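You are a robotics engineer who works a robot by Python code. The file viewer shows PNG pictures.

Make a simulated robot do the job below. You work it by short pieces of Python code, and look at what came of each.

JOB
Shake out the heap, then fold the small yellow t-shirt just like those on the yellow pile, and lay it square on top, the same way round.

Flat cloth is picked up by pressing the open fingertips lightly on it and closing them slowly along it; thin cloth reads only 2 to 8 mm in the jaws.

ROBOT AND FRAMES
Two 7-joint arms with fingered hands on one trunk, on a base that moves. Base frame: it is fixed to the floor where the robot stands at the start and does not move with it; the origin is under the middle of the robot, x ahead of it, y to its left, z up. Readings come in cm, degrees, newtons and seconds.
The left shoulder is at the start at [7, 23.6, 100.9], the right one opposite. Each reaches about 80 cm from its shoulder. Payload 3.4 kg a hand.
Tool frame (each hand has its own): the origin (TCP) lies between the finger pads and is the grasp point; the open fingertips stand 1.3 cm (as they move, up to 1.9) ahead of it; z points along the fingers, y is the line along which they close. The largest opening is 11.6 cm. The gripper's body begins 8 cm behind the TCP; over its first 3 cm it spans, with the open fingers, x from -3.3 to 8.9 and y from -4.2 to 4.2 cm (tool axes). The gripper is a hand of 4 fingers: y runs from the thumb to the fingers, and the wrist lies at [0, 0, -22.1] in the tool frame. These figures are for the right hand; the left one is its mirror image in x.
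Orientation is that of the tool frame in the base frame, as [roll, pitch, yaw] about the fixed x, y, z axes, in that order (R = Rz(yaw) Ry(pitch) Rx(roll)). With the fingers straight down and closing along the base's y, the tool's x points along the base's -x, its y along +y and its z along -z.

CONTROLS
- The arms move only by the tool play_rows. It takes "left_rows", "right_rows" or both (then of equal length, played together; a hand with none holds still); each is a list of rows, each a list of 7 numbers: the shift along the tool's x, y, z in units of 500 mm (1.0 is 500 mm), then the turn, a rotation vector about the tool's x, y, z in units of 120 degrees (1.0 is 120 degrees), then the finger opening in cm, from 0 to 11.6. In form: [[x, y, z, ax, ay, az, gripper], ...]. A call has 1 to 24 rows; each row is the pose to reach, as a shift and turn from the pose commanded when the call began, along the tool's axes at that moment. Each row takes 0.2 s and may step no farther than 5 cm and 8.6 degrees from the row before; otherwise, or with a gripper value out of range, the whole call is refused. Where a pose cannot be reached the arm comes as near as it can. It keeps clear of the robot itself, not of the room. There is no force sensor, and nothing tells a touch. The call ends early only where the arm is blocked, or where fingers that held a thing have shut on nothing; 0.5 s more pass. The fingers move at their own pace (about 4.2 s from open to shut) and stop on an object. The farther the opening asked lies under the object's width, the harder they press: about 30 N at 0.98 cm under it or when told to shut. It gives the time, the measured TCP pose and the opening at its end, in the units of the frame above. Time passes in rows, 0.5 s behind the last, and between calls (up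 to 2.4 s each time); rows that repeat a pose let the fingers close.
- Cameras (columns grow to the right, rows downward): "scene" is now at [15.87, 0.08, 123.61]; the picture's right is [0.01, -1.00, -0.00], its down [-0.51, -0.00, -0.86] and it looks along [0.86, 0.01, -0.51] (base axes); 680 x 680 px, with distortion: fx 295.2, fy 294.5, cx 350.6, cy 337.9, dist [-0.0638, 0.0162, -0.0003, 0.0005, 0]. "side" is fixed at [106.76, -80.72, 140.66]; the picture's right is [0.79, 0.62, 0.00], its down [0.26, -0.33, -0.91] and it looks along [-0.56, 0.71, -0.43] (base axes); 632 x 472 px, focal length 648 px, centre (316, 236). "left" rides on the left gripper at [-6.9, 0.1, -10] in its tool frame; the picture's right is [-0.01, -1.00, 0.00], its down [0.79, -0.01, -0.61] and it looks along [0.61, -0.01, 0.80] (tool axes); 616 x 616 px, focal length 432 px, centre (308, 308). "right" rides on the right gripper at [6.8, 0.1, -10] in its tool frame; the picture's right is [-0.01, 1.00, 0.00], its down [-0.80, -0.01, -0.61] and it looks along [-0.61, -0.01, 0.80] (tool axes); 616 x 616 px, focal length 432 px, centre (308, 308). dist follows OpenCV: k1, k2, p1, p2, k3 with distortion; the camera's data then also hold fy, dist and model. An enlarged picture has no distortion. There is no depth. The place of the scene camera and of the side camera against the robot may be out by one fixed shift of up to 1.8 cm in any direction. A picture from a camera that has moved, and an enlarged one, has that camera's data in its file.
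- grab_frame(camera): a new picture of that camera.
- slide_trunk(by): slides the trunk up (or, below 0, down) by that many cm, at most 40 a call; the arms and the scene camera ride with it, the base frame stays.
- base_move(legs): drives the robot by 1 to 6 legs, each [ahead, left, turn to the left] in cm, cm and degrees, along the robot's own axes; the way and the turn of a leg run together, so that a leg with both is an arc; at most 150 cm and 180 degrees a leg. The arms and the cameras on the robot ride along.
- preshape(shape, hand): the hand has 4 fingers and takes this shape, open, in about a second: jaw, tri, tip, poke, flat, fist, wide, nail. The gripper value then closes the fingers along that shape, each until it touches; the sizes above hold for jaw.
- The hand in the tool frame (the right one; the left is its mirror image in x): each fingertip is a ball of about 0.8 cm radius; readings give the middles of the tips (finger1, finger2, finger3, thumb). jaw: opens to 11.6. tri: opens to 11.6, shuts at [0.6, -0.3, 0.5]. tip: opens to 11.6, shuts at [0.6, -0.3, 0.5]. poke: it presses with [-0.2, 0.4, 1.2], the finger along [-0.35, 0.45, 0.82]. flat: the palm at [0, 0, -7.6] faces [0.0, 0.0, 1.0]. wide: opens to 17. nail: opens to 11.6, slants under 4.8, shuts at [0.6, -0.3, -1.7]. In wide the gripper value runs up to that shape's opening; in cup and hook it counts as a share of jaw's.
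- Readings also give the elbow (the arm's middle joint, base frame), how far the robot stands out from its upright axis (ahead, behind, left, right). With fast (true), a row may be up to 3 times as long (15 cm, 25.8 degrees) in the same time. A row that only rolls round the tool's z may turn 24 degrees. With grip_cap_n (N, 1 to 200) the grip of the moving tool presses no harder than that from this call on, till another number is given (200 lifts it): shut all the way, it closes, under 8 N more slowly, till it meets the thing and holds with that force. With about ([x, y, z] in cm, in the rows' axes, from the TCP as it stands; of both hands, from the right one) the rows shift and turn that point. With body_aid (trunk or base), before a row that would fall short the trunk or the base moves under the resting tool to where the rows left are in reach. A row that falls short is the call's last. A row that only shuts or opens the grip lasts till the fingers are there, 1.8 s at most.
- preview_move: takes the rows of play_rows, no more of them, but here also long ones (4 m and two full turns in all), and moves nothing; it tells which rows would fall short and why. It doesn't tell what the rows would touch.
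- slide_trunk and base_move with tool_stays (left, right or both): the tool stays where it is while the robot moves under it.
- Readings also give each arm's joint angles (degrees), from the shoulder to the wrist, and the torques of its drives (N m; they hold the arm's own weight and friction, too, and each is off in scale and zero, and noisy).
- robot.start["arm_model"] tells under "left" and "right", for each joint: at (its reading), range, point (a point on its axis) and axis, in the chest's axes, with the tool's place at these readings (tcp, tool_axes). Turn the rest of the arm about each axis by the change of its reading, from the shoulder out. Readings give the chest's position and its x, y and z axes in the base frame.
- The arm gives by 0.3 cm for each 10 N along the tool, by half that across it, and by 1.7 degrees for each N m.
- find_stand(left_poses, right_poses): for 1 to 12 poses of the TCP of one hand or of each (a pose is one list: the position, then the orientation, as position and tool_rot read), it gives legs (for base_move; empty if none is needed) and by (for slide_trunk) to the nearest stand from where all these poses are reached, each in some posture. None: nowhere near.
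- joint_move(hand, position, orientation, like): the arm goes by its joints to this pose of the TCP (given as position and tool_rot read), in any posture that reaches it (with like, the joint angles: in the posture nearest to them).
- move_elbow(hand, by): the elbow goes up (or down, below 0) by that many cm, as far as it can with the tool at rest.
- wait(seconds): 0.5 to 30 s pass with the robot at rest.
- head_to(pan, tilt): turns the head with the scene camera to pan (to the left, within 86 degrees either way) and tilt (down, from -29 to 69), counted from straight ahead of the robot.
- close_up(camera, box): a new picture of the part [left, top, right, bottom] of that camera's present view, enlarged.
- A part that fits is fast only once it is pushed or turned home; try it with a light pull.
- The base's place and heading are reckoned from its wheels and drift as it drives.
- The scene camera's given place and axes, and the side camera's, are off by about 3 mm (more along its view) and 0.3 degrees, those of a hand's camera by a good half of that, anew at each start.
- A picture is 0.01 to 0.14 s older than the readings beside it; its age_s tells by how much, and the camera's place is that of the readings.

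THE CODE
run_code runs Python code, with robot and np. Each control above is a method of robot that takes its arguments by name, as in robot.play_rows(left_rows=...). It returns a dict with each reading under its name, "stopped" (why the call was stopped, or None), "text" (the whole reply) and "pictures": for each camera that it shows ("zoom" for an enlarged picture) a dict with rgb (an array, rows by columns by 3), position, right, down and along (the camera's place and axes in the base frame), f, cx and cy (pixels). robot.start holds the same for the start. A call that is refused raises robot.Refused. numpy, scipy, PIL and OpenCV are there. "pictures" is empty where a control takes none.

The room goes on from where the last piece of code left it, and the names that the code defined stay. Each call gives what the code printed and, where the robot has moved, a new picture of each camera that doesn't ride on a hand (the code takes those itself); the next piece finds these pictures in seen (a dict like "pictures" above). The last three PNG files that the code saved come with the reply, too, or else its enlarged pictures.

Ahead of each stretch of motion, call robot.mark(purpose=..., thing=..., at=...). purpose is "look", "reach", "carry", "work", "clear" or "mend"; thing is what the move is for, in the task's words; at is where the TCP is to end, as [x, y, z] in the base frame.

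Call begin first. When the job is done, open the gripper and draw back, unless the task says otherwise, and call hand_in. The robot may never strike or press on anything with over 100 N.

Request:
begin()

```text
The code runs in /workdir/runs/start0.
clock: 0.0
left_position: [50.39, 17.84, 107.35]
left_tool_rot: [-180.0, -0.1, 180.0]
left_width: 11.58
left_shape: jaw
left_fingertips: [[-1.9, 6.51, 0.55], [1.9, 6.61, 0.52], [1.84, -6.6, 0.5], [-1.89, -6.62, 0.48]]
left_joint angles: [144.1, 20.4, -129.0, 63.5, -40.4, 101.8, -59.5]
left_joint torques: [10.22, 0.05, 3.16, -3.95, -0.01, 0.03, 0.06]
left_elbow: [23.9, 31.1, 121.3]
right_position: [36.28, -19.35, 115.37]
right_tool_rot: [179.9, 0.0, 180.0]
right_width: 11.58
right_shape: jaw
right_fingertips: [[1.94, 6.61, 0.5], [-1.94, 6.55, 0.38], [-1.91, -6.6, 0.51], [1.88, -6.58, 0.48]]
right_joint angles: [-15.8, 146.5, 56.8, 83.4, -34.1, 112.5, 133.1]
right_joint torques: [6.56, 2.09, 2.8, -4.17, 0.03, 0.01, -0.11]
right_elbow: [15.1, -36.7, 123.7]
trunk travel left (down, up): [-51.6, 42.4]
robot x, y, heading: [0.39, 0.18, 0.1]
stands out: [60.0, 26.0, 39.0, 44.0]
chest position: [0.24, -0.02, 100.92]
chest axes: [[1.0, 0.0, -0.0024], [0.0, 1.0, 0.0002], [0.0024, -0.0002, 1.0]]
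head pan, tilt: [0.6, 30.5]
at 0 s; pictures: scene, side
```

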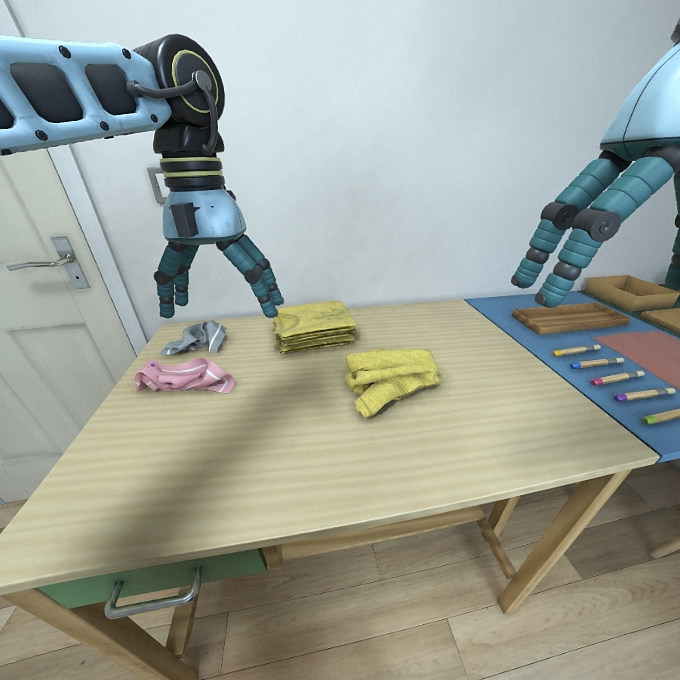

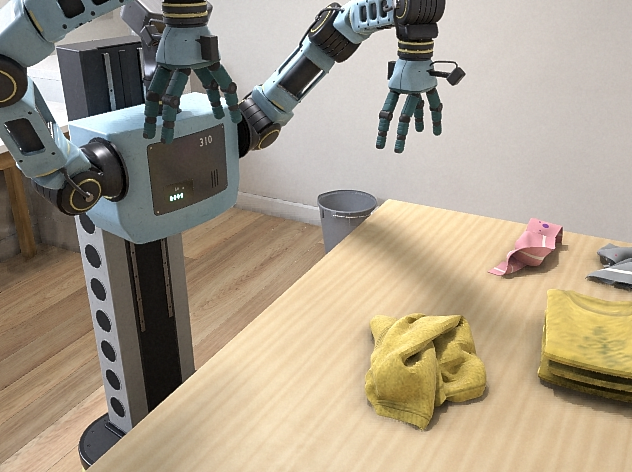

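```python
import json
print({k:(v if k not in('pictures',) else list(v.keys())) for k,v in robot.start.items() if k!='text'})
for c,p in robot.start['pictures'].items():
    print(c,{k:v for k,v in p.items() if k!='rgb'})
r1=robot.close_up(camera='scene',box=[255,275,375,395])
r2=robot.close_up(camera='scene',box=[330,320,450,440])
r3=robot.close_up(camera='side',box=[502,280,632,420])
print(r1['text'])
```

```text
{'stopped': None, 'clock': 0.0, 'left_position': [50.39, 17.84, 107.35], 'left_tool_rot': [-180.0, -0.1, 180.0], 'left_width': 11.58, 'left_shape': 'jaw', 'left_fingertips': [[-1.9, 6.51, 0.55], [1.9, 6.61, 0.52], [1.84, -6.6, 0.5], [-1.89, -6.62, 0.48]], 'left_joint angles': [144.1, 20.4, -129.0, 63.5, -40.4, 101.8, -59.5], 'left_joint torques': [10.22, 0.05, 3.16, -3.95, -0.01, 0.03, 0.06], 'left_elbow': [23.9, 31.1, 121.3], 'right_position': [36.28, -19.35, 115.37], 'right_tool_rot': [179.9, 0.0, 180.0], 'right_width': 11.58, 'right_shape': 'jaw', 'right_fingertips': [[1.94, 6.61, 0.5], [-1.94, 6.55, 0.38], [-1.91, -6.6, 0.51], [1.88, -6.58, 0.48]], 'right_joint angles': [-15.8, 146.5, 56.8, 83.4, -34.1, 112.5, 133.1], 'right_joint torques': [6.56, 2.09, 2.8, -4.17, 0.03, 0.01, -0.11], 'right_elbow': [15.1, -36.7, 123.7], 'trunk travel left (down, up)': [-51.6, 42.4], 'robot x, y, heading': [0.39, 0.18, 0.1], 'stands out': [60.0, 26.0, 39.0, 44.0], 'chest position': [0.24, -0.02, 100.92], 'chest axes': [[1.0, 0.0, -0.0024], [0.0, 1.0, 0.0002], [0.0024, -0.0002, 1.0]], 'head pan, tilt': [0.6, 30.5], 'pictures': ['scene', 'right', 'left', 'side'], 'arm_model': {'left': {'at': [144.12, 20.44, -129.05, 63.53, -40.37, 101.76, -59.53], 'range': [[-66.0, 170.0], [-23.0, 147.0], [-147.0, 147.0], [2.0, 144.0], [-164.0, 164.0], [-115.0, 115.0], [-172.0, 172.0]], 'point':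 [[6.76, 16.94, 0.02], [6.76, 23.63, 0.02], [11.25, 26.49, 6.26], [23.65, 31.1, 20.39], [32.39, 28.11, 24.54], [49.8, 17.88, 28.81], [49.82, 17.88, 23.31]], 'axis': [[0.0, -1.0, 0.0002], [-0.8116, 0.0001, 0.5842], [-0.5474, -0.3494, -0.7604], [0.5017, 0.5902, -0.6324], [-0.8435, 0.4957, -0.2066], [0.5064, 0.8623, 0.0017], [-0.0033, 0.0, 1.0]], 'slides': [False, False, False, False, False, False, False], 'tcp': [49.87, 17.88, 6.66], 'tool_axes': [[-1.0, -0.0008, -0.0033], [-0.0008, 1.0, 0.0], [0.0033, 0.0, -1.0]]}, 'right': {'at': [-15.76, 146.52, 56.76, 83.45, -34.15, 112.48, 133.05], 'range': [[-66.0, 170.0], [-23.0, 147.0], [-147.0, 147.0], [2.0, 144.0], [-164.0, 164.0], [-115.0, 115.0], [-172.0, 172.0]], 'point': [[6.76, -16.9, 0.03], [6.76, -23.59, 0.03], [8.6, -28.12, 6.62], [14.77, -36.67, 22.85], [21.74, -32.35, 28.8], [35.64, -19.35, 36.77], [35.66, -19.34, 31.27]], 'axis': [[0.0, -1.0, 0.0002], [-0.9631, 0.0, 0.2692], [0.2246, -0.5515, 0.8034], [-0.7241, 0.4573, 0.5163], [0.6735, 0.6302, 0.3864], [-0.6827, 0.7307, -0.0017], [0.0043, 0.0017, -1.0]], 'slides': [False, False, False, False, False, False, False], 'tcp': [35.73, -19.31, 14.63], 'tool_axes': [[-1.0, 0.0, -0.0043], [0.0, 1.0, 0.0017], [0.0043, 0.0017, -1.0]]}}}
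scene {'position': array([1.5870e+01, 8.0000e-02, 1.2361e+02]), 'right': array([ 1.000e-02, -9.999e-01, -2.000e-04]), 'down': array([-0.51  , -0.0049, -0.8602]), 'along': array([ 0.8601,  0.0087, -0.51  ]), 'f': 295.2, 'cx': 350.6, 'cy': 337.9, 'fy': 294.5, 'dist': array([-0.0638,  0.0162, -0.0003,  0.0005,  0.    ]), 'model': 'radial', 'age_s': 0.099}
right {'position': array([ 29.44, -19.39, 125.44]), 'right': array([0.0089, 1.    , 0.0029]), 'down': array([ 0.7945, -0.0089,  0.6071]), 'along': array([ 0.6071, -0.003 , -0.7946]), 'f': 431.8, 'cx': 308.0, 'cy': 308.0, 'age_s': 0.089}
left {'position': array([ 57.28,  17.93, 117.42]), 'right': array([ 0.01  , -1.    , -0.0012]), 'down': array([-0.7945, -0.0087,  0.6071]), 'along': array([-0.6071, -0.0051, -0.7946]), 'f': 431.8, 'cx': 308.0, 'cy': 308.0, 'age_s': 0.091}
side {'position': array([106.76, -80.72, 140.66]), 'right': array([0.7852, 0.6193, 0.    ]), 'down': array([ 0.2634, -0.334 , -0.905 ]), 'along': array([-0.5605,  0.7106, -0.4254]), 'f': 648.4, 'cx': 316.0, 'cy': 236.0, 'age_s': 0.096}
5.59 times; it has an f, cx and cy of its own
at 0 s; pictures: 002_zoom.png, 003_zoom.png, 004_zoom.png
```

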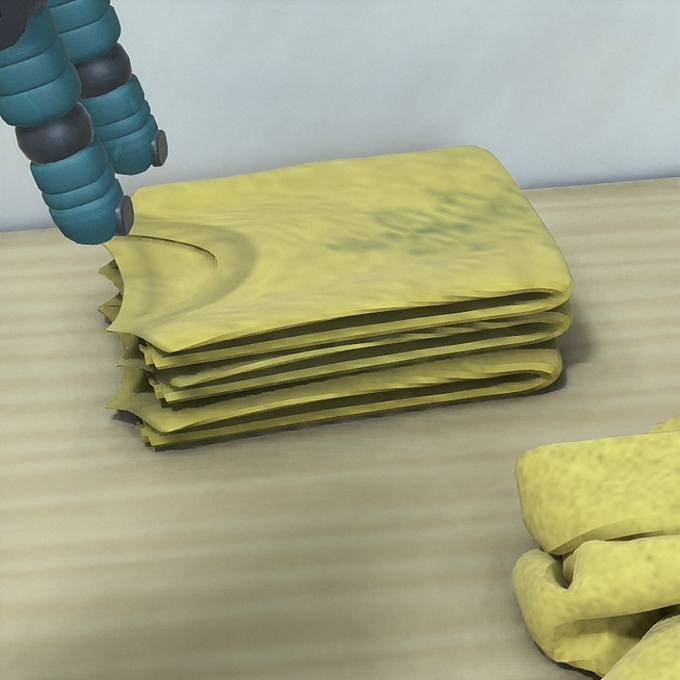

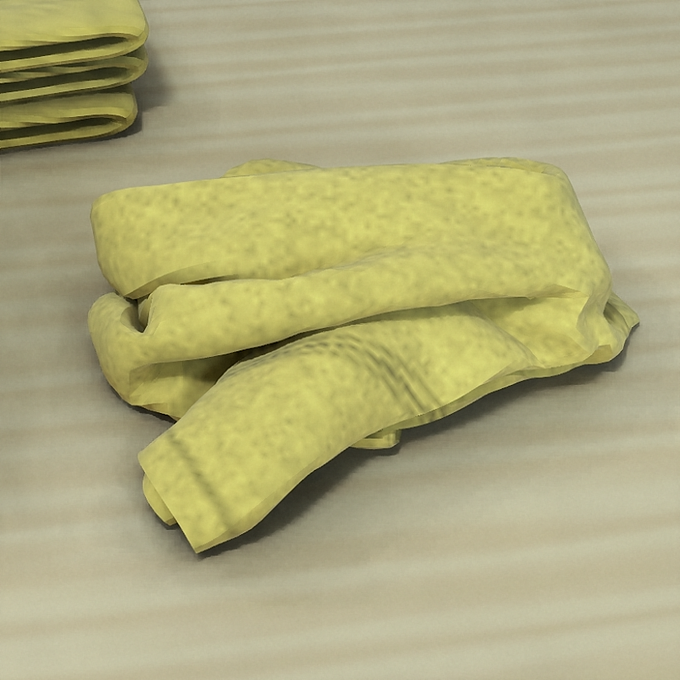

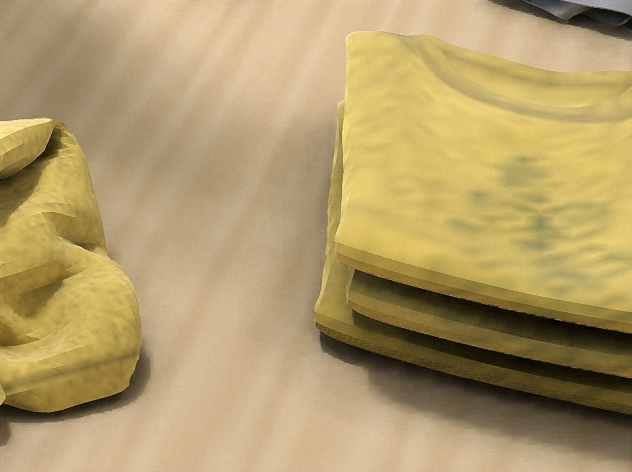

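```python
from PIL import Image
import cv2
def save(p,name):
    Image.fromarray(np.asarray(p['rgb']).astype(np.uint8)).save(name)
a=robot.grab_frame(camera='left'); b=robot.grab_frame(camera='right')
print(a['pictures'].keys())
save(a['pictures']['left'],'l.png'); save(b['pictures']['right'],'r.png')
r4=robot.close_up(camera='side',box=[345,295,505,445])
save(r4['pictures']['zoom'],'z.png')
```

```text
dict_keys(['left'])
at 0 s; pictures: l.png, r.png, z.png
```

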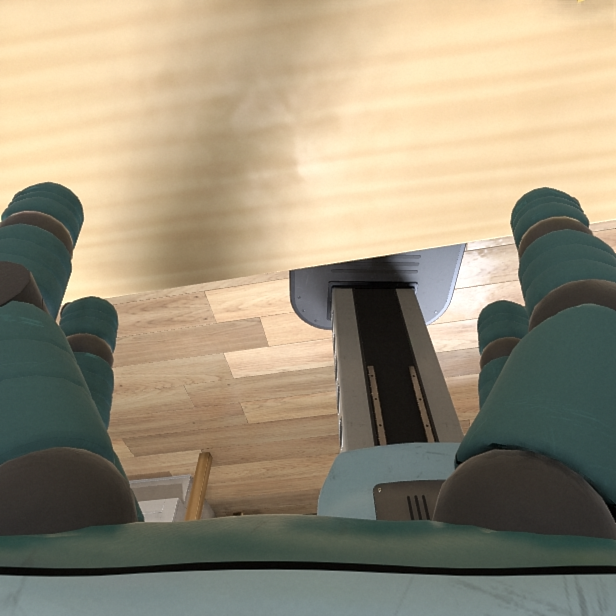

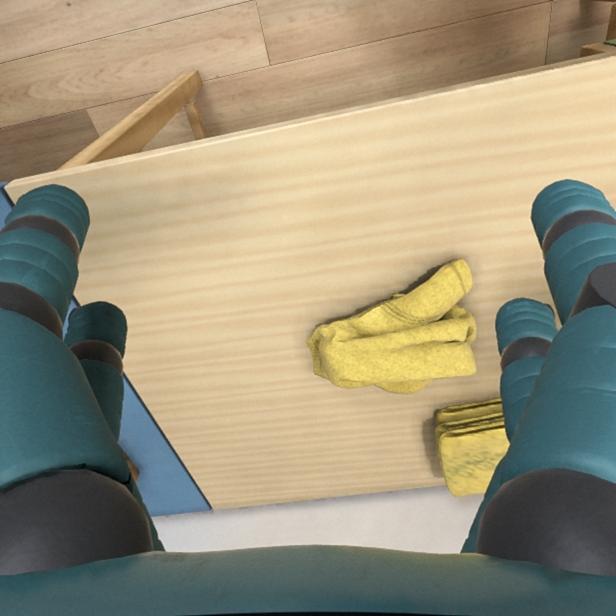

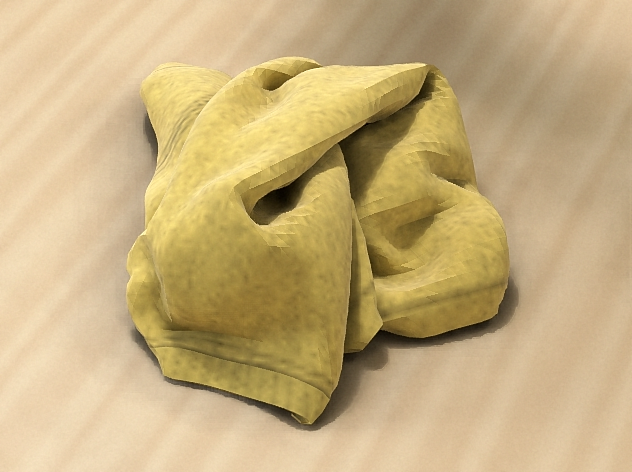

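```python
from scipy.spatial.transform import Rotation as Rot
def ray(p,u,v):
    fx=p['f']; fy=p.get('fy',fx)
    if p.get('dist') is not None and np.any(np.array(p['dist'])!=0):
        K=np.array([[fx,0,p['cx']],[0,fy,p['cy']],[0,0,1.]])
        x,y=cv2.undistortPointsIter(np.array([[[u,v]]],float),K,np.array(p['dist'],float),None,None,(cv2.TERM_CRITERIA_COUNT|cv2.TERM_CRITERIA_EPS,50,1e-9))[0,0]
    else: x,y=(u-p['cx'])/fx,(v-p['cy'])/fy
    d=np.array(p['along'])+x*np.array(p['right'])+y*np.array(p['down'])
    return np.array(p['position'],float),d/np.linalg.norm(d)
def onz(p,u,v,z):
    o,d=ray(p,u,v); return o+d*(z-o[2])/d[2]
def proj(p,P):
    P=np.atleast_2d(np.array(P,float))-np.array(p['position'])
    x=P@np.array(p['right']);y=P@np.array(p['down']);z=P@np.array(p['along'])
    x=x/z;y=y/z
    if p.get('dist') is not None:
        k1,k2,p1,p2,k3=p['dist']; r2=x*x+y*y; g=1+k1*r2+k2*r2**2+k3*r2**3
        x,y=x*g+2*p1*x*y+p2*(r2+2*x*x), y*g+p1*(r2+2*y*y)+2*p2*x*y
    return np.stack([p['f']*x+p['cx'],p.get('fy',p['f'])*y+p['cy']],-1)
def tri(obs):
    A=np.zeros((3,3));b=np.zeros(3);R=[]
    for p,u,v in obs:
        o,d=ray(p,u,v);M=np.eye(3)-np.outer(d,d);A+=M;b+=M@o;R.append((M,o))
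    X=np.linalg.solve(A,b)
    return X.round(2),[round(float(np.linalg.norm(M@(X-o))),2) for M,o in R]
def ortho(p,z,xr,yr,s=10,name=None,grid=5):
    # picture: up = +x, left = +y
    H=int((xr[1]-xr[0])*s);W=int((yr[1]-yr[0])*s)
    X=xr[1]-np.arange(H)/s; Y=yr[1]-np.arange(W)/s
    XX,YY=np.meshgrid(X,Y,indexing='ij')
    uv=proj(p,np.stack([XX.ravel(),YY.ravel(),np.full(XX.size,z)],-1)).astype(np.float32)
    im=cv2.remap(np.asarray(p['rgb']).astype(np.uint8),uv[:,0].reshape(H,W),uv[:,1].reshape(H,W),cv2.INTER_CUBIC)
    if grid:
        ov=im.copy()
        for x in np.arange(np.ceil(xr[0]/grid)*grid,xr[1],grid):
            r=int(round((xr[1]-x)*s)); cv2.line(ov,(0,r),(W,r),(0,0,255),1)
        for y in np.arange(np.ceil(yr[0]/grid)*grid,yr[1],grid):
            c=int(round((yr[1]-y)*s)); cv2.line(ov,(c,0),(c,H),(0,0,255),1)
        im=cv2.addWeighted(ov,0.25,im,0.75,0)
        for x in np.arange(np.ceil(xr[0]/grid)*grid,xr[1],grid):
            r=int(round((xr[1]-x)*s)); cv2.putText(im,'%d'%x,(2,r-2),0,0.4,(255,0,0),1)
        for y in np.arange(np.ceil(yr[0]/grid)*grid,yr[1],grid):
            c=int(round((yr[1]-y)*s)); cv2.putText(im,'%d'%y,(c+2,12),0,0.4,(255,0,0),1)
    if name: Image.fromarray(im).save(name)
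    return im
S0=robot.start['pictures']['scene'];D0=robot.start['pictures']['side'];R0=b['pictures']['right'];L0=a['pictures']['left']
Z1=r1['pictures']['zoom'];Z2=r2['pictures']['zoom'];Z3=r3['pictures']['zoom'];Z4=r4['pictures']['zoom']
# table corners
print('near right corner',tri([(S0,659,456),(R0,5,186)]))
print('far right corner',tri([(S0,464,299),(R0,213,510)]))
print('sleeve tip',tri([(Z2,197,552),(R0,462,259)]))
print('pile fold near top',tri([(Z1,568,285),(Z3,337,245),(R0,440,436)]))
print('pile fold near bottom',tri([(Z1,560,375),(Z3,316,322),(R0,436,412)]))
print('hem corner', tri([(Z2,638,320),(Z4,310,424),(R0,314,374)]))
```

```text
near right corner (array([ 45.42, -49.42,  84.13]), [0.1, 0.1])
far right corner (array([108.89, -37.79,  84.01]), [0.15, 0.15])
sleeve tip (array([54.75, -2.13, 83.41]), [0.03, 0.03])
pile fold near top (array([84.66, -0.19, 86.12]), [0.62, 0.18, 0.68])
pile fold near bottom (array([84.28,  0.18, 81.65]), [0.43, 0.17, 0.49])
hem corner (array([ 75.13, -19.96,  79.87]), [3.2, 1.6, 1.63])
at 0 s; pictures: none, as the robot has not moved
```

```python
def Rm(rpy): return Rot.from_euler('xyz',rpy,degrees=True).as_matrix()
def tips(st,h):
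    return np.array(st[h+'_position'])+np.array(st[h+'_fingertips'])@Rm(st[h+'_tool_rot']).T
st=robot.start
def mark_pts(p,P,name,rad=0.8):
    im=np.asarray(p['rgb']).astype(np.uint8).copy()
    uv=proj(p,P)
    for q,X in zip(uv,P):
        r=p['f']*rad/((X-p['position'])@p['along'])
        cv2.circle(im,(int(round(q[0])),int(round(q[1]))),int(round(r)),(255,0,0),1)
        cv2.circle(im,(int(round(q[0])),int(round(q[1]))),1,(255,0,0),-1)
    Image.fromarray(im).save(name); return uv
c1=robot.close_up(camera='scene',box=[150,215,295,360])['pictures']['zoom']
c2=robot.close_up(camera='scene',box=[490,200,620,330])['pictures']['zoom']
c3=robot.close_up(camera='side',box=[355,80,465,165])['pictures']['zoom']
c4=robot.close_up(camera='side',box=[130,60,255,155])['pictures']['zoom']
print(mark_pts(c1,tips(st,'left'),'c1.png'))
print(mark_pts(c2,tips(st,'right'),'c2.png'))
print(mark_pts(c3,tips(st,'left'),'c3.png'))
print(mark_pts(c4,tips(st,'right'),'c4.png'))
im=np.vstack([np.array(Image.open('c3.png'))[:,:600],np.array(Image.open('c4.png'))[:,:600]])
print(im.shape, c3['rgb'].shape,c4['rgb'].shape)
Image.fromarray(im).save('c34.png')
Image.open('c1.png').save('c1b.png');Image.open('c2.png').save('c2b.png')
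```

```text
[[144.68320657 434.96264806]
 [ 69.79658717 490.67612467]
 [540.94973411 491.11869533]
 [573.89723117 434.71362644]]
[[ 231.53587978  577.39945448]
 [ 111.28549781  470.6152571 ]
 [ 903.23437121  482.68415507]
 [1155.32211392  579.56412959]]
[[465.33143527 300.47409279]
 [366.90129521 279.06775259]
 [154.32006959 371.10931356]
 [256.4692616  393.5365207 ]]
[[453.34542888 279.17912019]
 [541.60728666 296.16037842]
 [203.0697084  400.46348973]
 [114.6024769  374.8436166 ]]
(944, 600, 3) (472, 632, 3) (472, 632, 3)
at 0 s; pictures: c34.png, c1b.png, c2b.png
```

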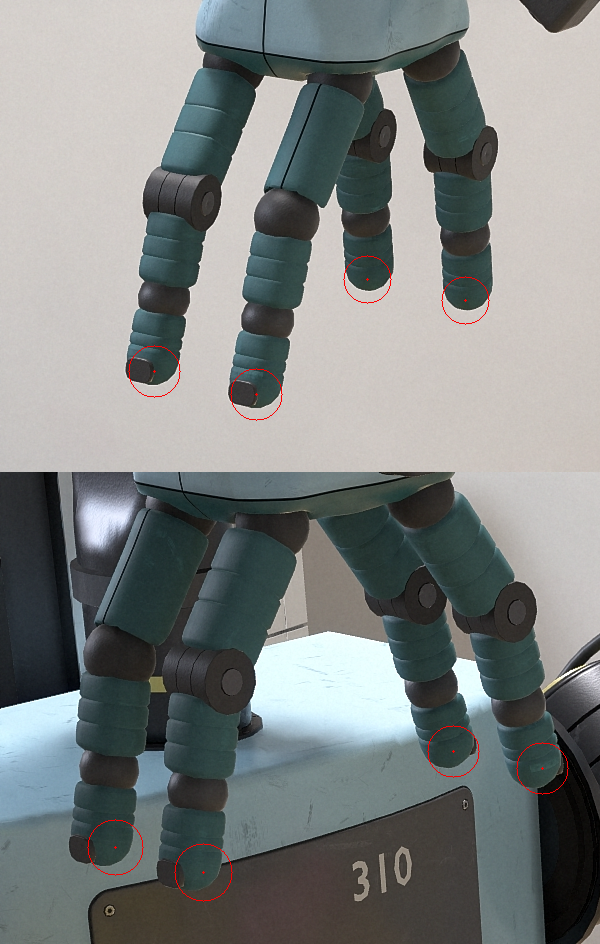

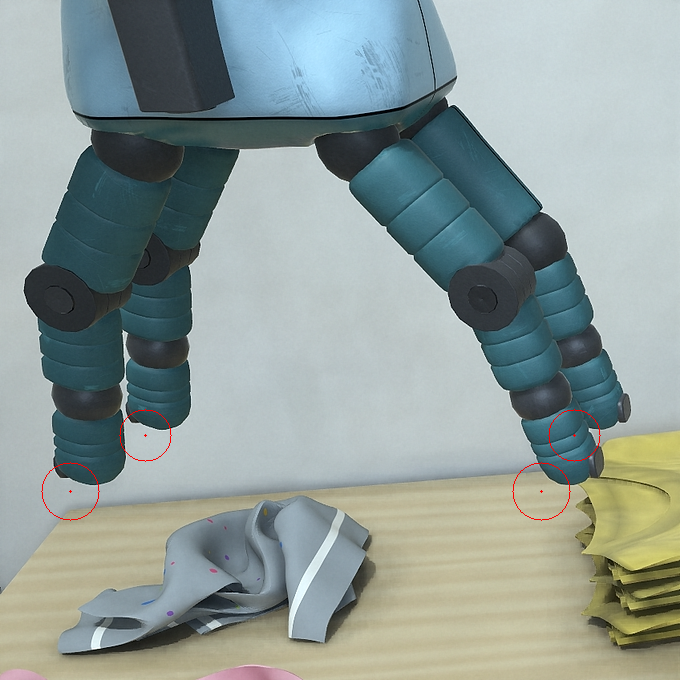

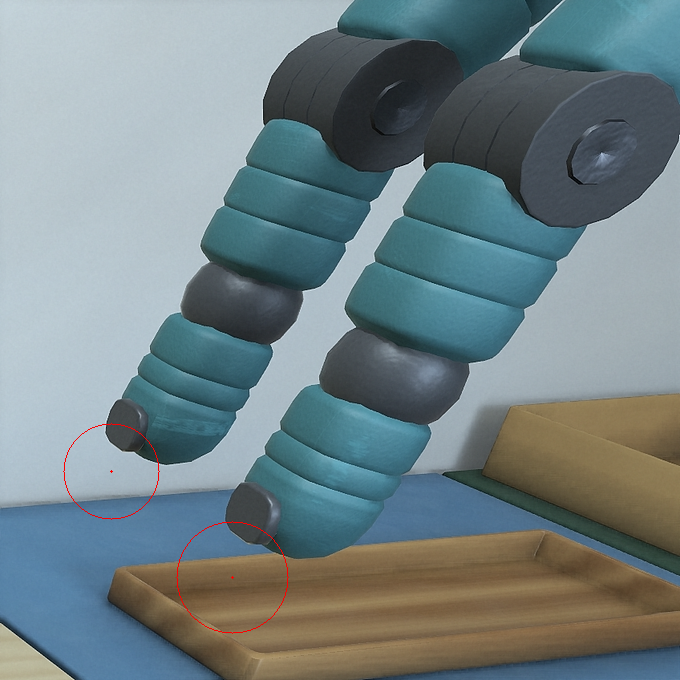

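```python
def cu(cam,box): return robot.close_up(camera=cam,box=box)['pictures']['zoom']
def tile(ps,name,cols=2,sz=None):
    ims=[np.asarray(p['rgb'] if isinstance(p,dict) else p).astype(np.uint8) for p in ps]
    H=max(i.shape[0] for i in ims);W=max(i.shape[1] for i in ims)
    rows=(len(ims)+cols-1)//cols
    out=np.zeros((rows*H,cols*W,3),np.uint8)
    for k,i in enumerate(ims): out[(k//cols)*H:(k//cols)*H+i.shape[0],(k%cols)*W:(k%cols)*W+i.shape[1]]=i
    Image.fromarray(out).save(name)
e1=cu('scene',[560,400,680,520]); e2=cu('right',[0,135,110,245]); e3=cu('scene',[405,240,525,360]); e4=cu('right',[160,455,270,565])
tile([e1,e2],'t1.png');tile([e3,e4],'t2.png')
e5=cu('right',[295,235,515,455]); e6=cu('right',[410,385,530,505])
tile([e5,e6],'t3.png')
```

```text
at 0 s; pictures: t1.png, t2.png, t3.png
```

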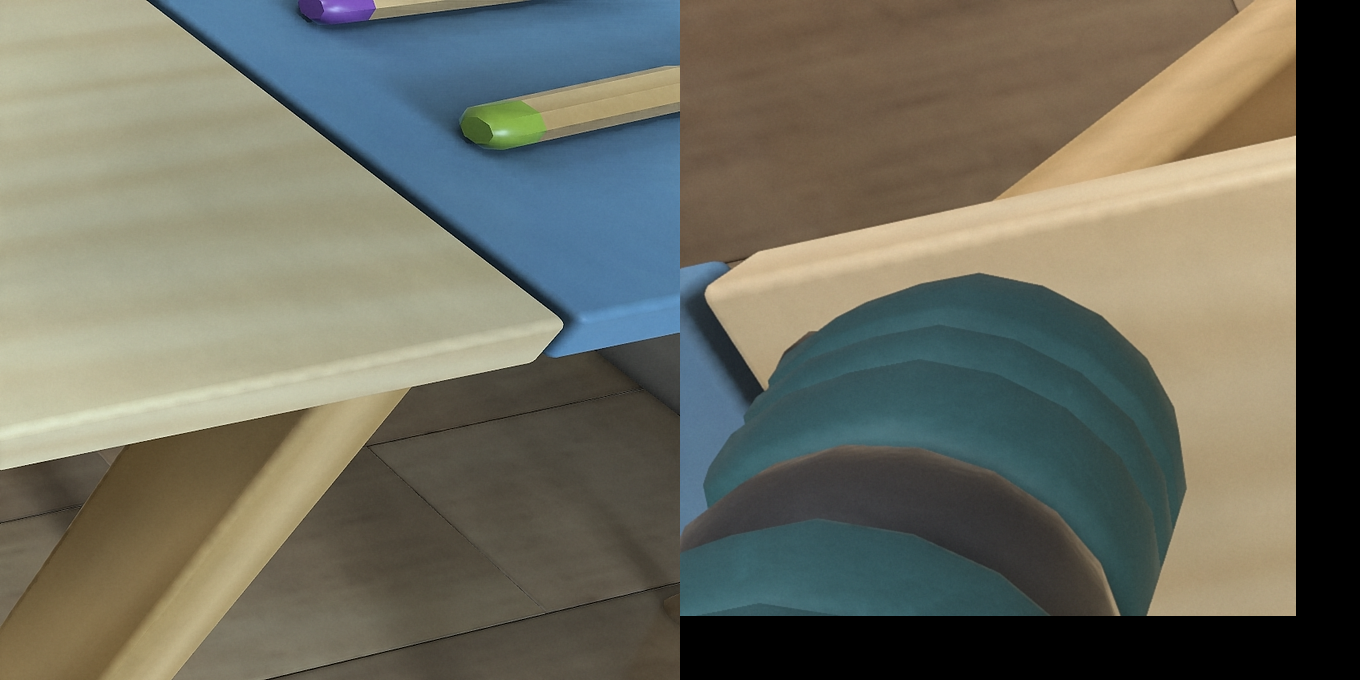

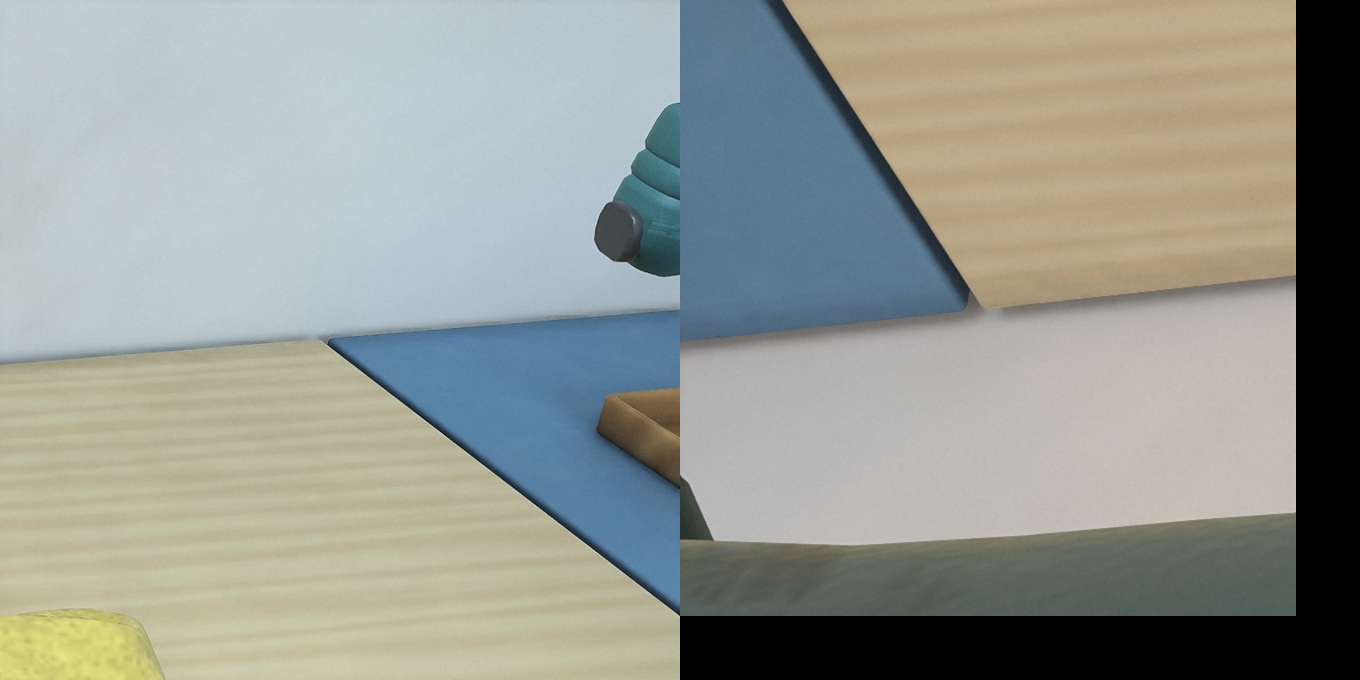

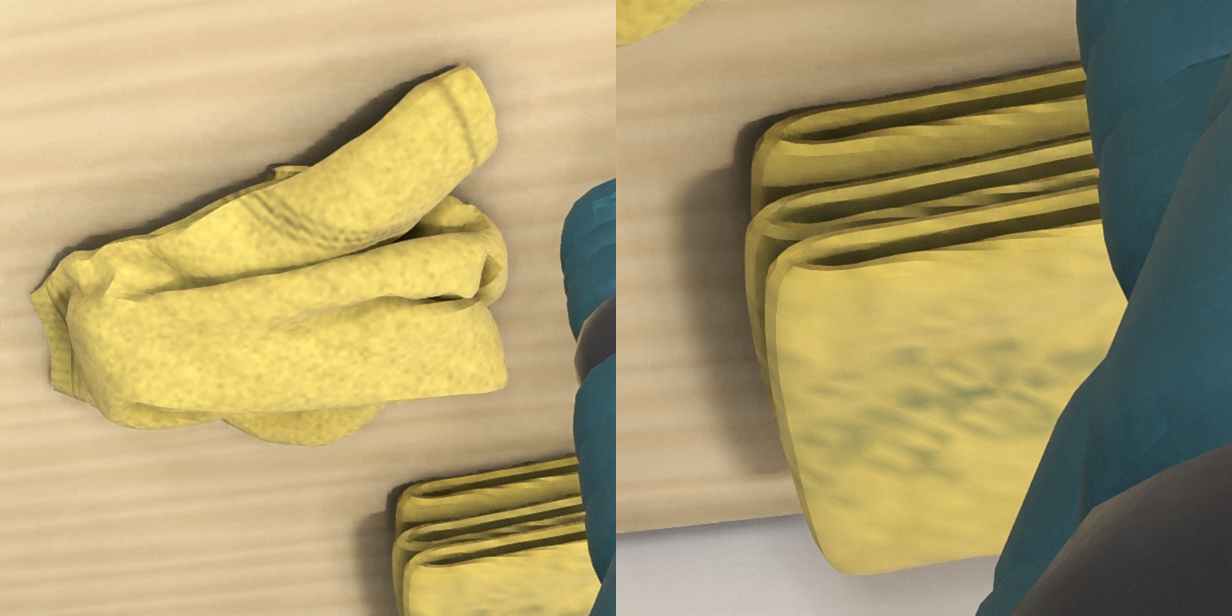

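```python
from scipy.optimize import least_squares
def corr(p,dp,dr,frame='cam'):
    q=dict(p); A=np.stack([p['right'],p['down'],p['along']],1).astype(float)
    q['position']=np.array(p['position'],float)+dp
    Rr=Rot.from_rotvec(np.radians(dr)).as_matrix()
    A=Rr@A
    q['right'],q['down'],q['along']=A[:,0],A[:,1],A[:,2]
    return q
tl=tips(st,'left');tr=tips(st,'right')
known=[('scene',c1,tl[0],(159,402),4),('scene',c1,tl[1],(91,454),4),('scene',c1,tl[2],(565,455),4),('scene',c1,tl[3],(598,401),4),
('scene',c2,tr[0],(306,497),8),('scene',c2,tr[1],(178,412),8),
('side',c3,tl[0],(466,285),3),('side',c3,tl[1],(367,266),3),('side',c3,tl[2],(155,359),3),('side',c3,tl[3],(257,382),3),
('side',c4,tr[0],(444,269),3),('side',c4,tr[1],(533,290),3),('side',c4,tr[2],(193,390),3),('side',c4,tr[3],(104,366),3)]
free=[ # (on table?, obs)
(True,[('scene',e1,(565,319),2),('right',e2,(23,292),2)]),
(True,[('scene',e3,(318,338),2),('right',e4,(306,309),2)]),
(False,[('scene',Z2,(197,552),2),('right',e5,(465,66),1.5)]),
(False,[('scene',Z2,(639,320),2),('right',e5,(31,293),1.5),('side',Z4,(165,376),3)]),
(False,[('scene',Z1,(563,288),5),('right',e6,(172,262),5),('side',Z3,(337,244),5)]),
(False,[('scene',Z2,(398,443),4),('right',e5,(273,166),2)]),
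(False,[('scene',Z2,(94,203),5),('right',e5,(506,387),3),('side',Z4,(428,65),4)]),
]
def cams(x):
    return {'scene':(x[0:3]+x[3:6],x[6:9]),'side':(x[0:3]+x[9:12],x[12:15]),'right':(x[15:18],x[18:21])}
X0=[tri([(p,*uv) for c,p,uv,s in ob])[0] for t,ob in free]
def res(x):
    C=cams(x);r=[x[0:3]/1.2,x[3:6]/.3,x[6:9]/.25,x[9:12]/.3,x[12:15]/.25,x[15:18]/.15,x[18:21]/.15]
    for c,p,P,uv,s in known: r.append((proj(corr(p,*C[c]),P)[0]-uv)/s)
    for i,(t,ob) in enumerate(free):
        P=x[22+3*i:25+3*i]
        if t: r.append([(P[2]-x[21])/.05])
        for c,p,uv,s in ob: r.append((proj(corr(p,*C[c]),P)[0]-uv)/s)
    return np.concatenate(r)
sol=least_squares(res,np.concatenate([np.zeros(21),[82],np.ravel(X0)]))
x=sol.x;np.set_printoptions(suppress=True,precision=2,linewidth=150)
print(cams(x),x[21]);print(x[22:].reshape(-1,3));print(sol.fun)
print(np.sqrt(np.diag(np.linalg.inv(sol.jac.T@sol.jac)))[:22])
```

```text
{'scene': (array([-0.2 ,  0.91, -1.04]), array([ 0.03,  0.01, -0.18])), 'side': (array([-0.32,  0.62, -0.58]), array([-0.13,  0.19, -0.06])), 'right': (array([ 0.03, -0.11, -0.12]), array([-0.12,  0.07,  0.03]))} 80.25781727059753
[[ 47.1  -52.45  80.26]
 [115.45 -39.22  80.26]
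 [ 56.16  -1.42  80.7 ]
 [ 69.48 -20.09  80.17]
 [ 84.37   0.46  85.4 ]
 [ 61.28  -9.03  80.88]
 [ 70.54   2.15  85.48]]
[-0.21  0.61 -0.65  0.17  0.56 -0.84  0.1   0.02 -0.72 -0.22 -0.41  0.68 -0.51  0.78 -0.24  0.18 -0.71 -0.8  -0.83  0.48  0.21  0.97  0.01 -0.45
  0.36  0.29 -0.01 -0.26 -0.02  0.08  0.75 -0.58 -0.85  0.28  0.86  0.19  0.21 -0.43  0.12 -0.09 -0.23  0.37  0.15  0.34 -1.36 -0.39  0.43 -0.42
  0.04  0.01  0.21  0.19  0.13  0.17 -0.01 -0.18 -0.55 -0.1  -0.27 -0.35 -0.57 -0.33 -0.56 -0.41  0.65 -0.31  0.66 -0.35 -0.21  0.01  0.67  0.03
  0.43 -0.09 -0.01  0.24  0.39  0.15  0.25  0.79 -0.96  0.12 -1.23  0.93 -0.39]
[0.27 0.23 0.24 0.26 0.23 0.24 0.13 0.13 0.12 0.26 0.23 0.25 0.09 0.15 0.14 0.11 0.12 0.11 0.12 0.12 0.11 0.35]
at 0 s; pictures: none, as the robot has not moved
```

```python
CAL=cams(x); ZT=80.1
def camrot(p0,dr): 
    A=np.stack([p0['right'],p0['down'],p0['along']],1).astype(float); return A.T@dr
CALR={'scene':camrot(S0,CAL['scene'][1]),'right':camrot(R0,CAL['right'][1])}
CALP={'right':camrot(R0,CAL['right'][0])}
def fix(p,c):
    if c=='side': return corr(p,*CAL['side'])
    if c=='left': return p
    A=np.stack([p['right'],p['down'],p['along']],1).astype(float)
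    if c=='scene': return corr(p,CAL['scene'][0],A@CALR['scene'])
    return corr(p,A@CALP['right'],A@CALR['right'])
def cuf(cam,box): return fix(cu(cam,box),cam)
def gf(cam): return fix(robot.grab_frame(camera=cam)['pictures'][cam],cam)
print(Z1['along'],S0['along'],Z1['cx'],Z1['cy'],Z1['f'])
ortho(fix(S0,'scene'),ZT,[15,135],[-65,80],6,'o1.png',10)
o2=ortho(fix(Z1,'scene'),85.6,[78,115],[-8,32],16,None,5)
o3=ortho(fix(Z3,'side'),85.6,[78,115],[-8,32],16,None,5)
o4=ortho(fix(e6,'right'),85.6,[78,115],[-8,32],16,None,5)
tile([o2,o3,o4],'o2.png',cols=2)
```

```text
[ 0.86  0.01 -0.51] [ 0.86  0.01 -0.51] 541.4 356.3 1651.6
at 0 s; pictures: o1.png, o2.png
```

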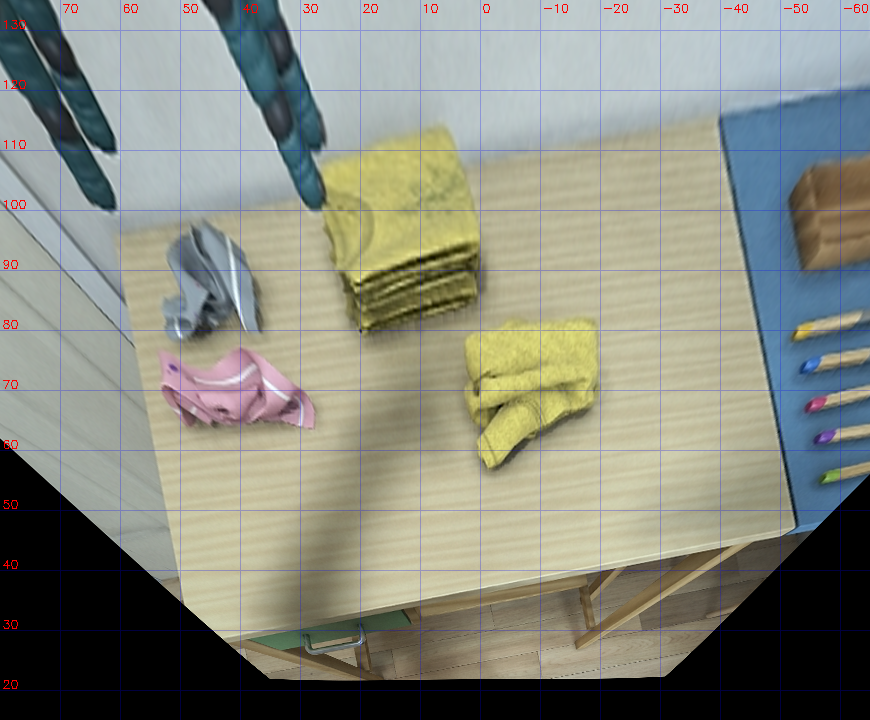

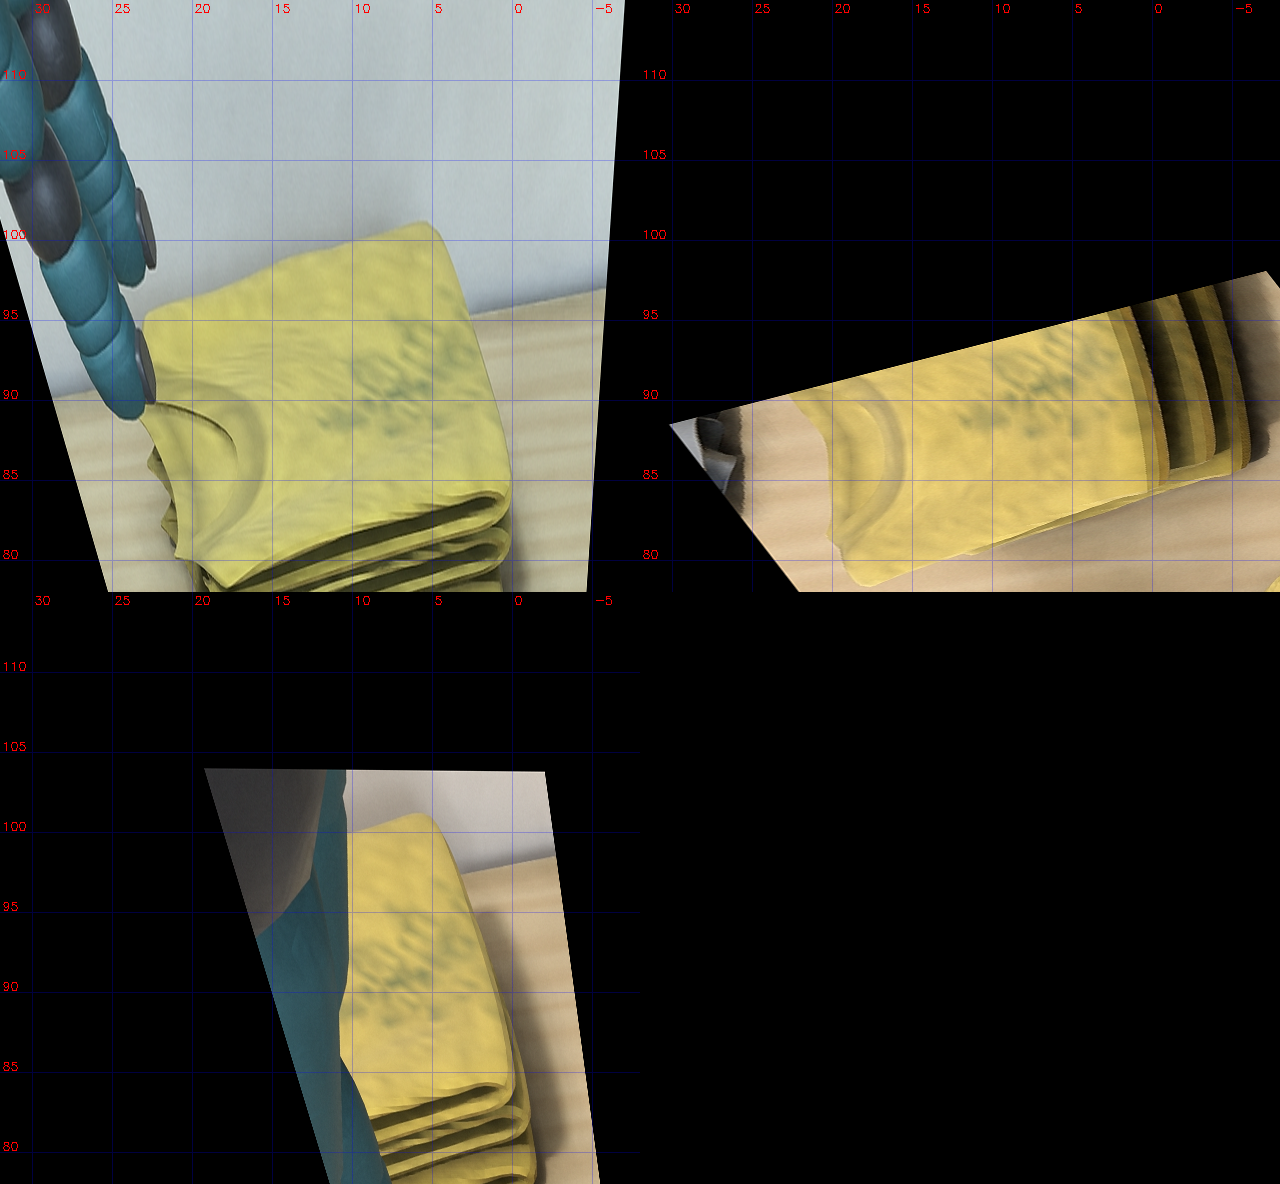

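```python
g1=cuf('side',[60,80,280,472]); g2=cuf('left',[280,230,510,520])
tile([g1,g2],'t1.png')
print(g1['rgb'].shape)
AM=robot.start['arm_model']
def fk(h,q,full=False):
    m=AM[h];T=np.eye(4);pts=[];axs=[]
    for i in range(7):
        a=np.array(m['axis'][i]);a=a/np.linalg.norm(a);p=np.array(m['point'][i])
        pts.append(T[:3,:3]@p+T[:3,3]);axs.append(T[:3,:3]@a)
        Rr=Rot.from_rotvec(a*np.radians(q[i]-m['at'][i])).as_matrix()
        Ti=np.eye(4);Ti[:3,:3]=Rr;Ti[:3,3]=p-Rr@p;T=T@Ti
    P=T[:3,:3]@np.array(m['tcp'])+T[:3,3];Rt=T[:3,:3]@np.array(m['tool_axes']).T
    return (P,Rt,np.array(pts),np.array(axs)) if full else (P,Rt)
for h in ('left','right'):
    P,Rt,pts,axs=fk(h,AM[h]['at'],True)
    print(np.linalg.norm(pts[3]-pts[1]),np.linalg.norm(pts[5]-pts[3]),np.linalg.norm(P-pts[5]))
    q=[0,0,0,2,0,0,0];P,Rt,pts,axs=fk(h,q,True);print(P,pts,Rt)
import inspect
print([m for m in dir(robot) if not m.startswith('_')])
```

```text
(472, 632, 3)
27.49563419890511 30.487494157441013 22.15011060920464
[  8.77  23.61 -79.89] [[  6.76  16.94   0.02]
 [  6.76  23.63   0.02]
 [  6.78  23.62  -8.18]
 [  9.69  23.61 -27.32]
 [  7.18  23.61 -37.13]
 [  7.95  23.61 -57.76]
 [  8.15  23.61 -63.26]] [[-0.    1.    0.04]
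 [ 1.    0.   -0.  ]
 [-0.    0.04 -1.  ]]
27.49543416642116 30.484515741602326 22.14021905944022
[  8.8  -23.6  -79.87] [[  6.76 -16.9    0.03]
 [  6.76 -23.59   0.03]
 [  6.78 -23.59  -8.18]
 [  9.7  -23.59 -27.31]
 [  7.19 -23.6  -37.12]
 [  7.97 -23.6  -57.74]
 [  8.17 -23.6  -63.24]] [[ 0.    1.    0.04]
 [ 1.   -0.   -0.  ]
 [-0.    0.04 -1.  ]]
['Refused', 'start']
at 0 s; pictures: t1.png
```

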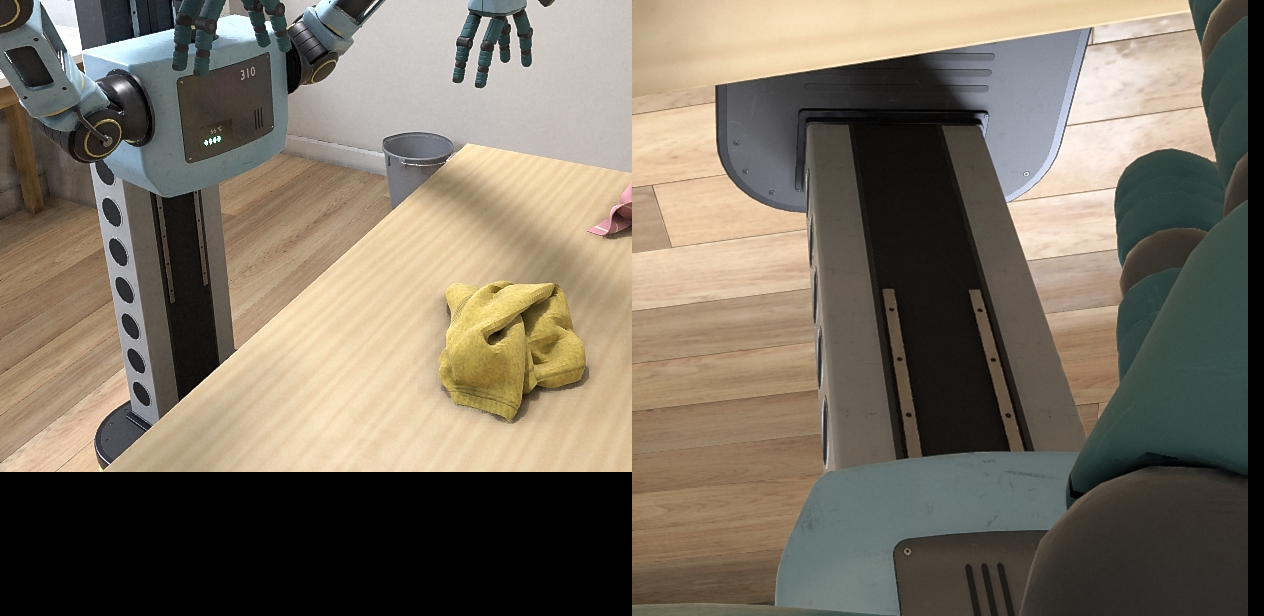

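```python
print('rail',tri([(g1,172,302),(g2,344,290)]),tri([(g1,207,285),(g2,257,290)]))
print('panel screw',tri([(g1,268,134),(g2,275,551)]))
print('chest bottom',onz(g1,165,197,84),onz(g1,165,197,86),onz(g1,165,197,88))
print('col foot',onz(g2,176,124,20),onz(g2,176,124,15),onz(g2,176,124,10),onz(g2,350,124,15))
print('left table corner',onz(fix(D0,'side'),389,199,ZT))
def ik(h,P,Rt,q0,w=0.0):
    rg=np.array(AM[h]['range'])
    def f(q):
        p,r=fk(h,q); return np.concatenate([p-P,Rot.from_matrix(r@Rt.T).as_rotvec()*30,(q-q0)*0.002])
    s=least_squares(f,np.clip(q0,rg[:,0]+1,rg[:,1]-1),bounds=(rg[:,0],rg[:,1]),max_nfev=60)
    return s.x,np.linalg.norm(s.fun[:6])
TO=np.array([47.1,-52.45]);TU=np.array([0.982,0.190]);TV=np.array([-0.190,0.982])
def uv(P): return np.array([(np.array(P)[:2]-TO)@TU,(np.array(P)[:2]-TO)@TV])
def xy(u,v): return TO+u*TU+v*TV
print(uv([0.39,0.18]),uv([60,-5]),uv([70,-10]),uv([90,11.5]),uv(onz(fix(D0,'side'),389,199,ZT)))
```

```text
rail (array([-5.91, -3.97, 54.52]), [0.23, 0.23]) (array([-5.67,  4.5 , 54.52]), [0.01, 0.01])
panel screw (array([10.32,  9.2 , 90.11]), [0.28, 0.28])
chest bottom [  6.44 -11.01  84.  ] [ 10.01 -13.47  86.  ] [ 13.57 -15.94  88.  ]
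col foot [-10.3   10.55  20.  ] [-13.77  10.17  15.  ] [-17.24   9.8   10.  ] [-13.51 -13.45  15.  ]
left table corner [28.23 48.07 80.1 ]
[-35.87  60.56] [21.68 44.14] [30.55 37.33] [54.28 54.65] [  0.57 102.3 ]
at 0 s; pictures: none, as the robot has not moved
```

```python
Sf=fix(S0,'scene')
for z in (15,20,25): print(z,onz(g2,86,90,z),onz(g2,458,30,z),onz(g2,176,124,z),onz(g2,350,124,z))
for q in [(503,612),(512,615),(497,600)]:
    P=onz(Sf,*q,0);print('leg foot',P,uv(P))
P=onz(Sf,495,541,0);print('back leg',P,uv(P))
def down(yaw,pitch=0,hd=0):
    # fingers down, tool x at angle yaw; then fingers swung forward (along heading hd) by pitch
    return Rot.from_rotvec(-np.radians(pitch)*np.array([-np.sin(np.radians(hd)),np.cos(np.radians(hd)),0])).as_matrix()@Rm([180,0,yaw])
for trunk in (10,20):
  for h,sg in (('left',1),('right',-1)):
    for yaw in (-90,90,180,0):
        out=[]
        for P,pt in [((44,14*sg,82),0),((27,14*sg,82),0),((60,14*sg,82),0),((42,14*sg,128),45)]:
            q,e=ik(h,np.array(P)-[0,0,100.9+trunk],down(yaw,pt),np.array(AM[h]['at']))
            out.append((q.round().astype(int).tolist(),round(e,1)))
        print(trunk,h,yaw,out)
```

```text
15 [-8.43 22.32 15.  ] [  1.04 -24.76  15.  ] [-13.77  10.17  15.  ] [-13.51 -13.45  15.  ]
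20 [-5.22 22.1  20.  ] [  3.78 -22.68  20.  ] [-10.3   10.55  20.  ] [-10.06 -11.92  20.  ]
25 [-2.02 21.89 25.  ] [  6.53 -20.59  25.  ] [-6.83 10.93 25.  ] [ -6.6  -10.38  25.  ]
leg foot [ 48.27 -47.96   0.  ] [2.01 4.19]
leg foot [ 47.49 -50.54   0.  ] [0.74 1.8 ]
leg foot [ 51.41 -47.27   0.  ] [5.22 4.26]
back leg [ 69.67 -53.85  -0.  ] [21.9  -5.66]
10 left -90 [([126, 20, -147, 107, -59, 45, 56], np.float64(0.0)), ([120, 41, -134, 144, -95, 59, 96], np.float64(0.0)), ([105, 4, -147, 51, -38, 63, 25], np.float64(0.0)), ([170, 39, -115, 106, -64, 82, 60], np.float64(0.0))]
10 left 90 [([116, 31, -134, 107, -74, 57, -117], np.float64(0.0)), ([125, 37, -138, 144, -93, 53, -84], np.float64(0.0)), ([99, 11, -128, 51, -58, 69, -149], np.float64(0.0)), ([165, 40, -108, 106, -68, 86, -119], np.float64(0.0))]
10 left 180 [([124, 23, -144, 107, -64, 48, -31], np.float64(0.0)), ([123, 38, -137, 144, -94, 56, 6], np.float64(0.0)), ([102, 9, -137, 51, -49, 66, -61], np.float64(0.0)), ([170, 39, -115, 106, -64, 82, -30], np.float64(0.0))]
10 left 0 [([126, 20, -147, 107, -59, 45, 146], np.float64(0.0)), ([138, 25, -147, 140, -73, 40, 172], np.float64(2.4)), ([105, 4, -147, 51, -38, 63, 115], np.float64(0.0)), ([170, 39, -115, 106, -64, 82, 150], np.float64(0.0))]
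10 right -90 [([-66, 147, 49, 107, -77, 59, 63], np.float64(0.2)), ([-56, 142, 43, 144, -93, 55, 96], np.float64(0.0)), ([-66, 147, 48, 88, -68, 55, 43], np.float64(8.6)), ([-15, 140, 71, 106, -68, 85, 61], np.float64(0.0))]
10 right 90 [([-45, 147, 9, 112, -17, 25, 172], np.float64(14.2)), ([-32, 147, -7, 144, -17, 5, 172], np.float64(13.5)), ([-66, 147, 31, 76, -27, 45, 172], np.float64(15.8)), ([25, 147, 7, 113, -15, 49, 172], np.float64(15.8))]
10 right 180 [([-66, 147, 49, 107, -77, 59, 153], np.float64(0.2)), ([-45, 147, 33, 142, -80, 44, 172], np.float64(2.6)), ([-66, 147, 48, 88, -68, 55, 133], np.float64(8.6)), ([-6, 143, 61, 106, -62, 79, 148], np.float64(0.0))]
10 right 0 [([-66, 147, 49, 107, 103, -59, 153], np.float64(0.2)), ([-45, 147, 33, 142, 100, -44, 172], np.float64(2.6)), ([-66, 147, 48, 88, 112, -55, 133], np.float64(8.6)), ([-2, 145, 56, 106, 122, -76, 146], np.float64(0.0))]
20 left -90 [([109, 18, -147, 99, -72, 39, 63], np.float64(0.0)), ([86, 45, -125, 134, -120, 66, 97], np.float64(0.0)), ([88, 0, -147, 36, -39, 59, 22], np.float64(0.0)), ([170, 44, -122, 126, -73, 71, 72], np.float64(0.0))]
20 left 90 [([104, 24, -139, 99, -81, 46, -114], np.float64(0.0)), ([105, 30, -143, 134, -115, 49, -73], np.float64(0.0)), ([85, 5, -131, 36, -57, 63, -155], np.float64(0.0)), ([162, 47, -113, 126, -77, 77, -106], np.float64(0.0))]
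20 left 180 [([109, 18, -147, 99, -72, 39, -27], np.float64(0.0)), ([96, 39, -135, 134, -118, 58, 11], np.float64(0.0)), ([86, 3, -138, 36, -50, 61, -66], np.float64(0.0)), ([169, 44, -121, 126, -73, 72, -18], np.float64(0.0))]
20 left 0 [([109, 17, -147, 99, -72, 39, 153], np.float64(0.0)), ([46, 52, -86, 134, -130, 86, 172], np.float64(0.0)), ([88, 0, -147, 36, -39, 59, 112], np.float64(0.0)), ([170, 44, -122, 126, -73, 71, 162], np.float64(0.0))]
20 right -90 [([-66, 147, 35, 111, -83, 41, 66], np.float64(5.4)), ([-66, 147, 30, 138, -113, 42, 104], np.float64(2.9)), ([-66, 147, 37, 94, -69, 41, 45], np.float64(13.0)), ([-17, 133, 65, 126, -76, 76, 74], np.float64(0.0))]
20 right 90 [([-65, 147, 15, 104, -20, 17, 172], np.float64(13.6)), ([-66, 147, 30, 138, 67, -42, 104], np.float64(2.9)), ([-66, 147, 23, 86, -23, 29, 172], np.float64(17.1)), ([26, 147, -1, 131, -14, 31, 172], np.float64(14.8))]
20 right 180 [([-66, 147, 35, 111, -83, 41, 156], np.float64(5.4)), ([-66, 147, 31, 130, -95, 40, 172], np.float64(5.1)), ([-66, 147, 37, 94, -69, 41, 135], np.float64(13.0)), ([-10, 136, 59, 126, -73, 72, 162], np.float64(0.0))]
20 right 0 [([-66, 147, 35, 111, 97, -41, 156], np.float64(5.4)), ([-66, 147, 31, 130, 85, -40, 172], np.float64(5.1)), ([-66, 147, 37, 94, 111, -41, 135], np.float64(13.0)), ([4, 145, 43, 126, 117, -60, 157], np.float64(0.0))]
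at 0 s; pictures: none, as the robot has not moved
```

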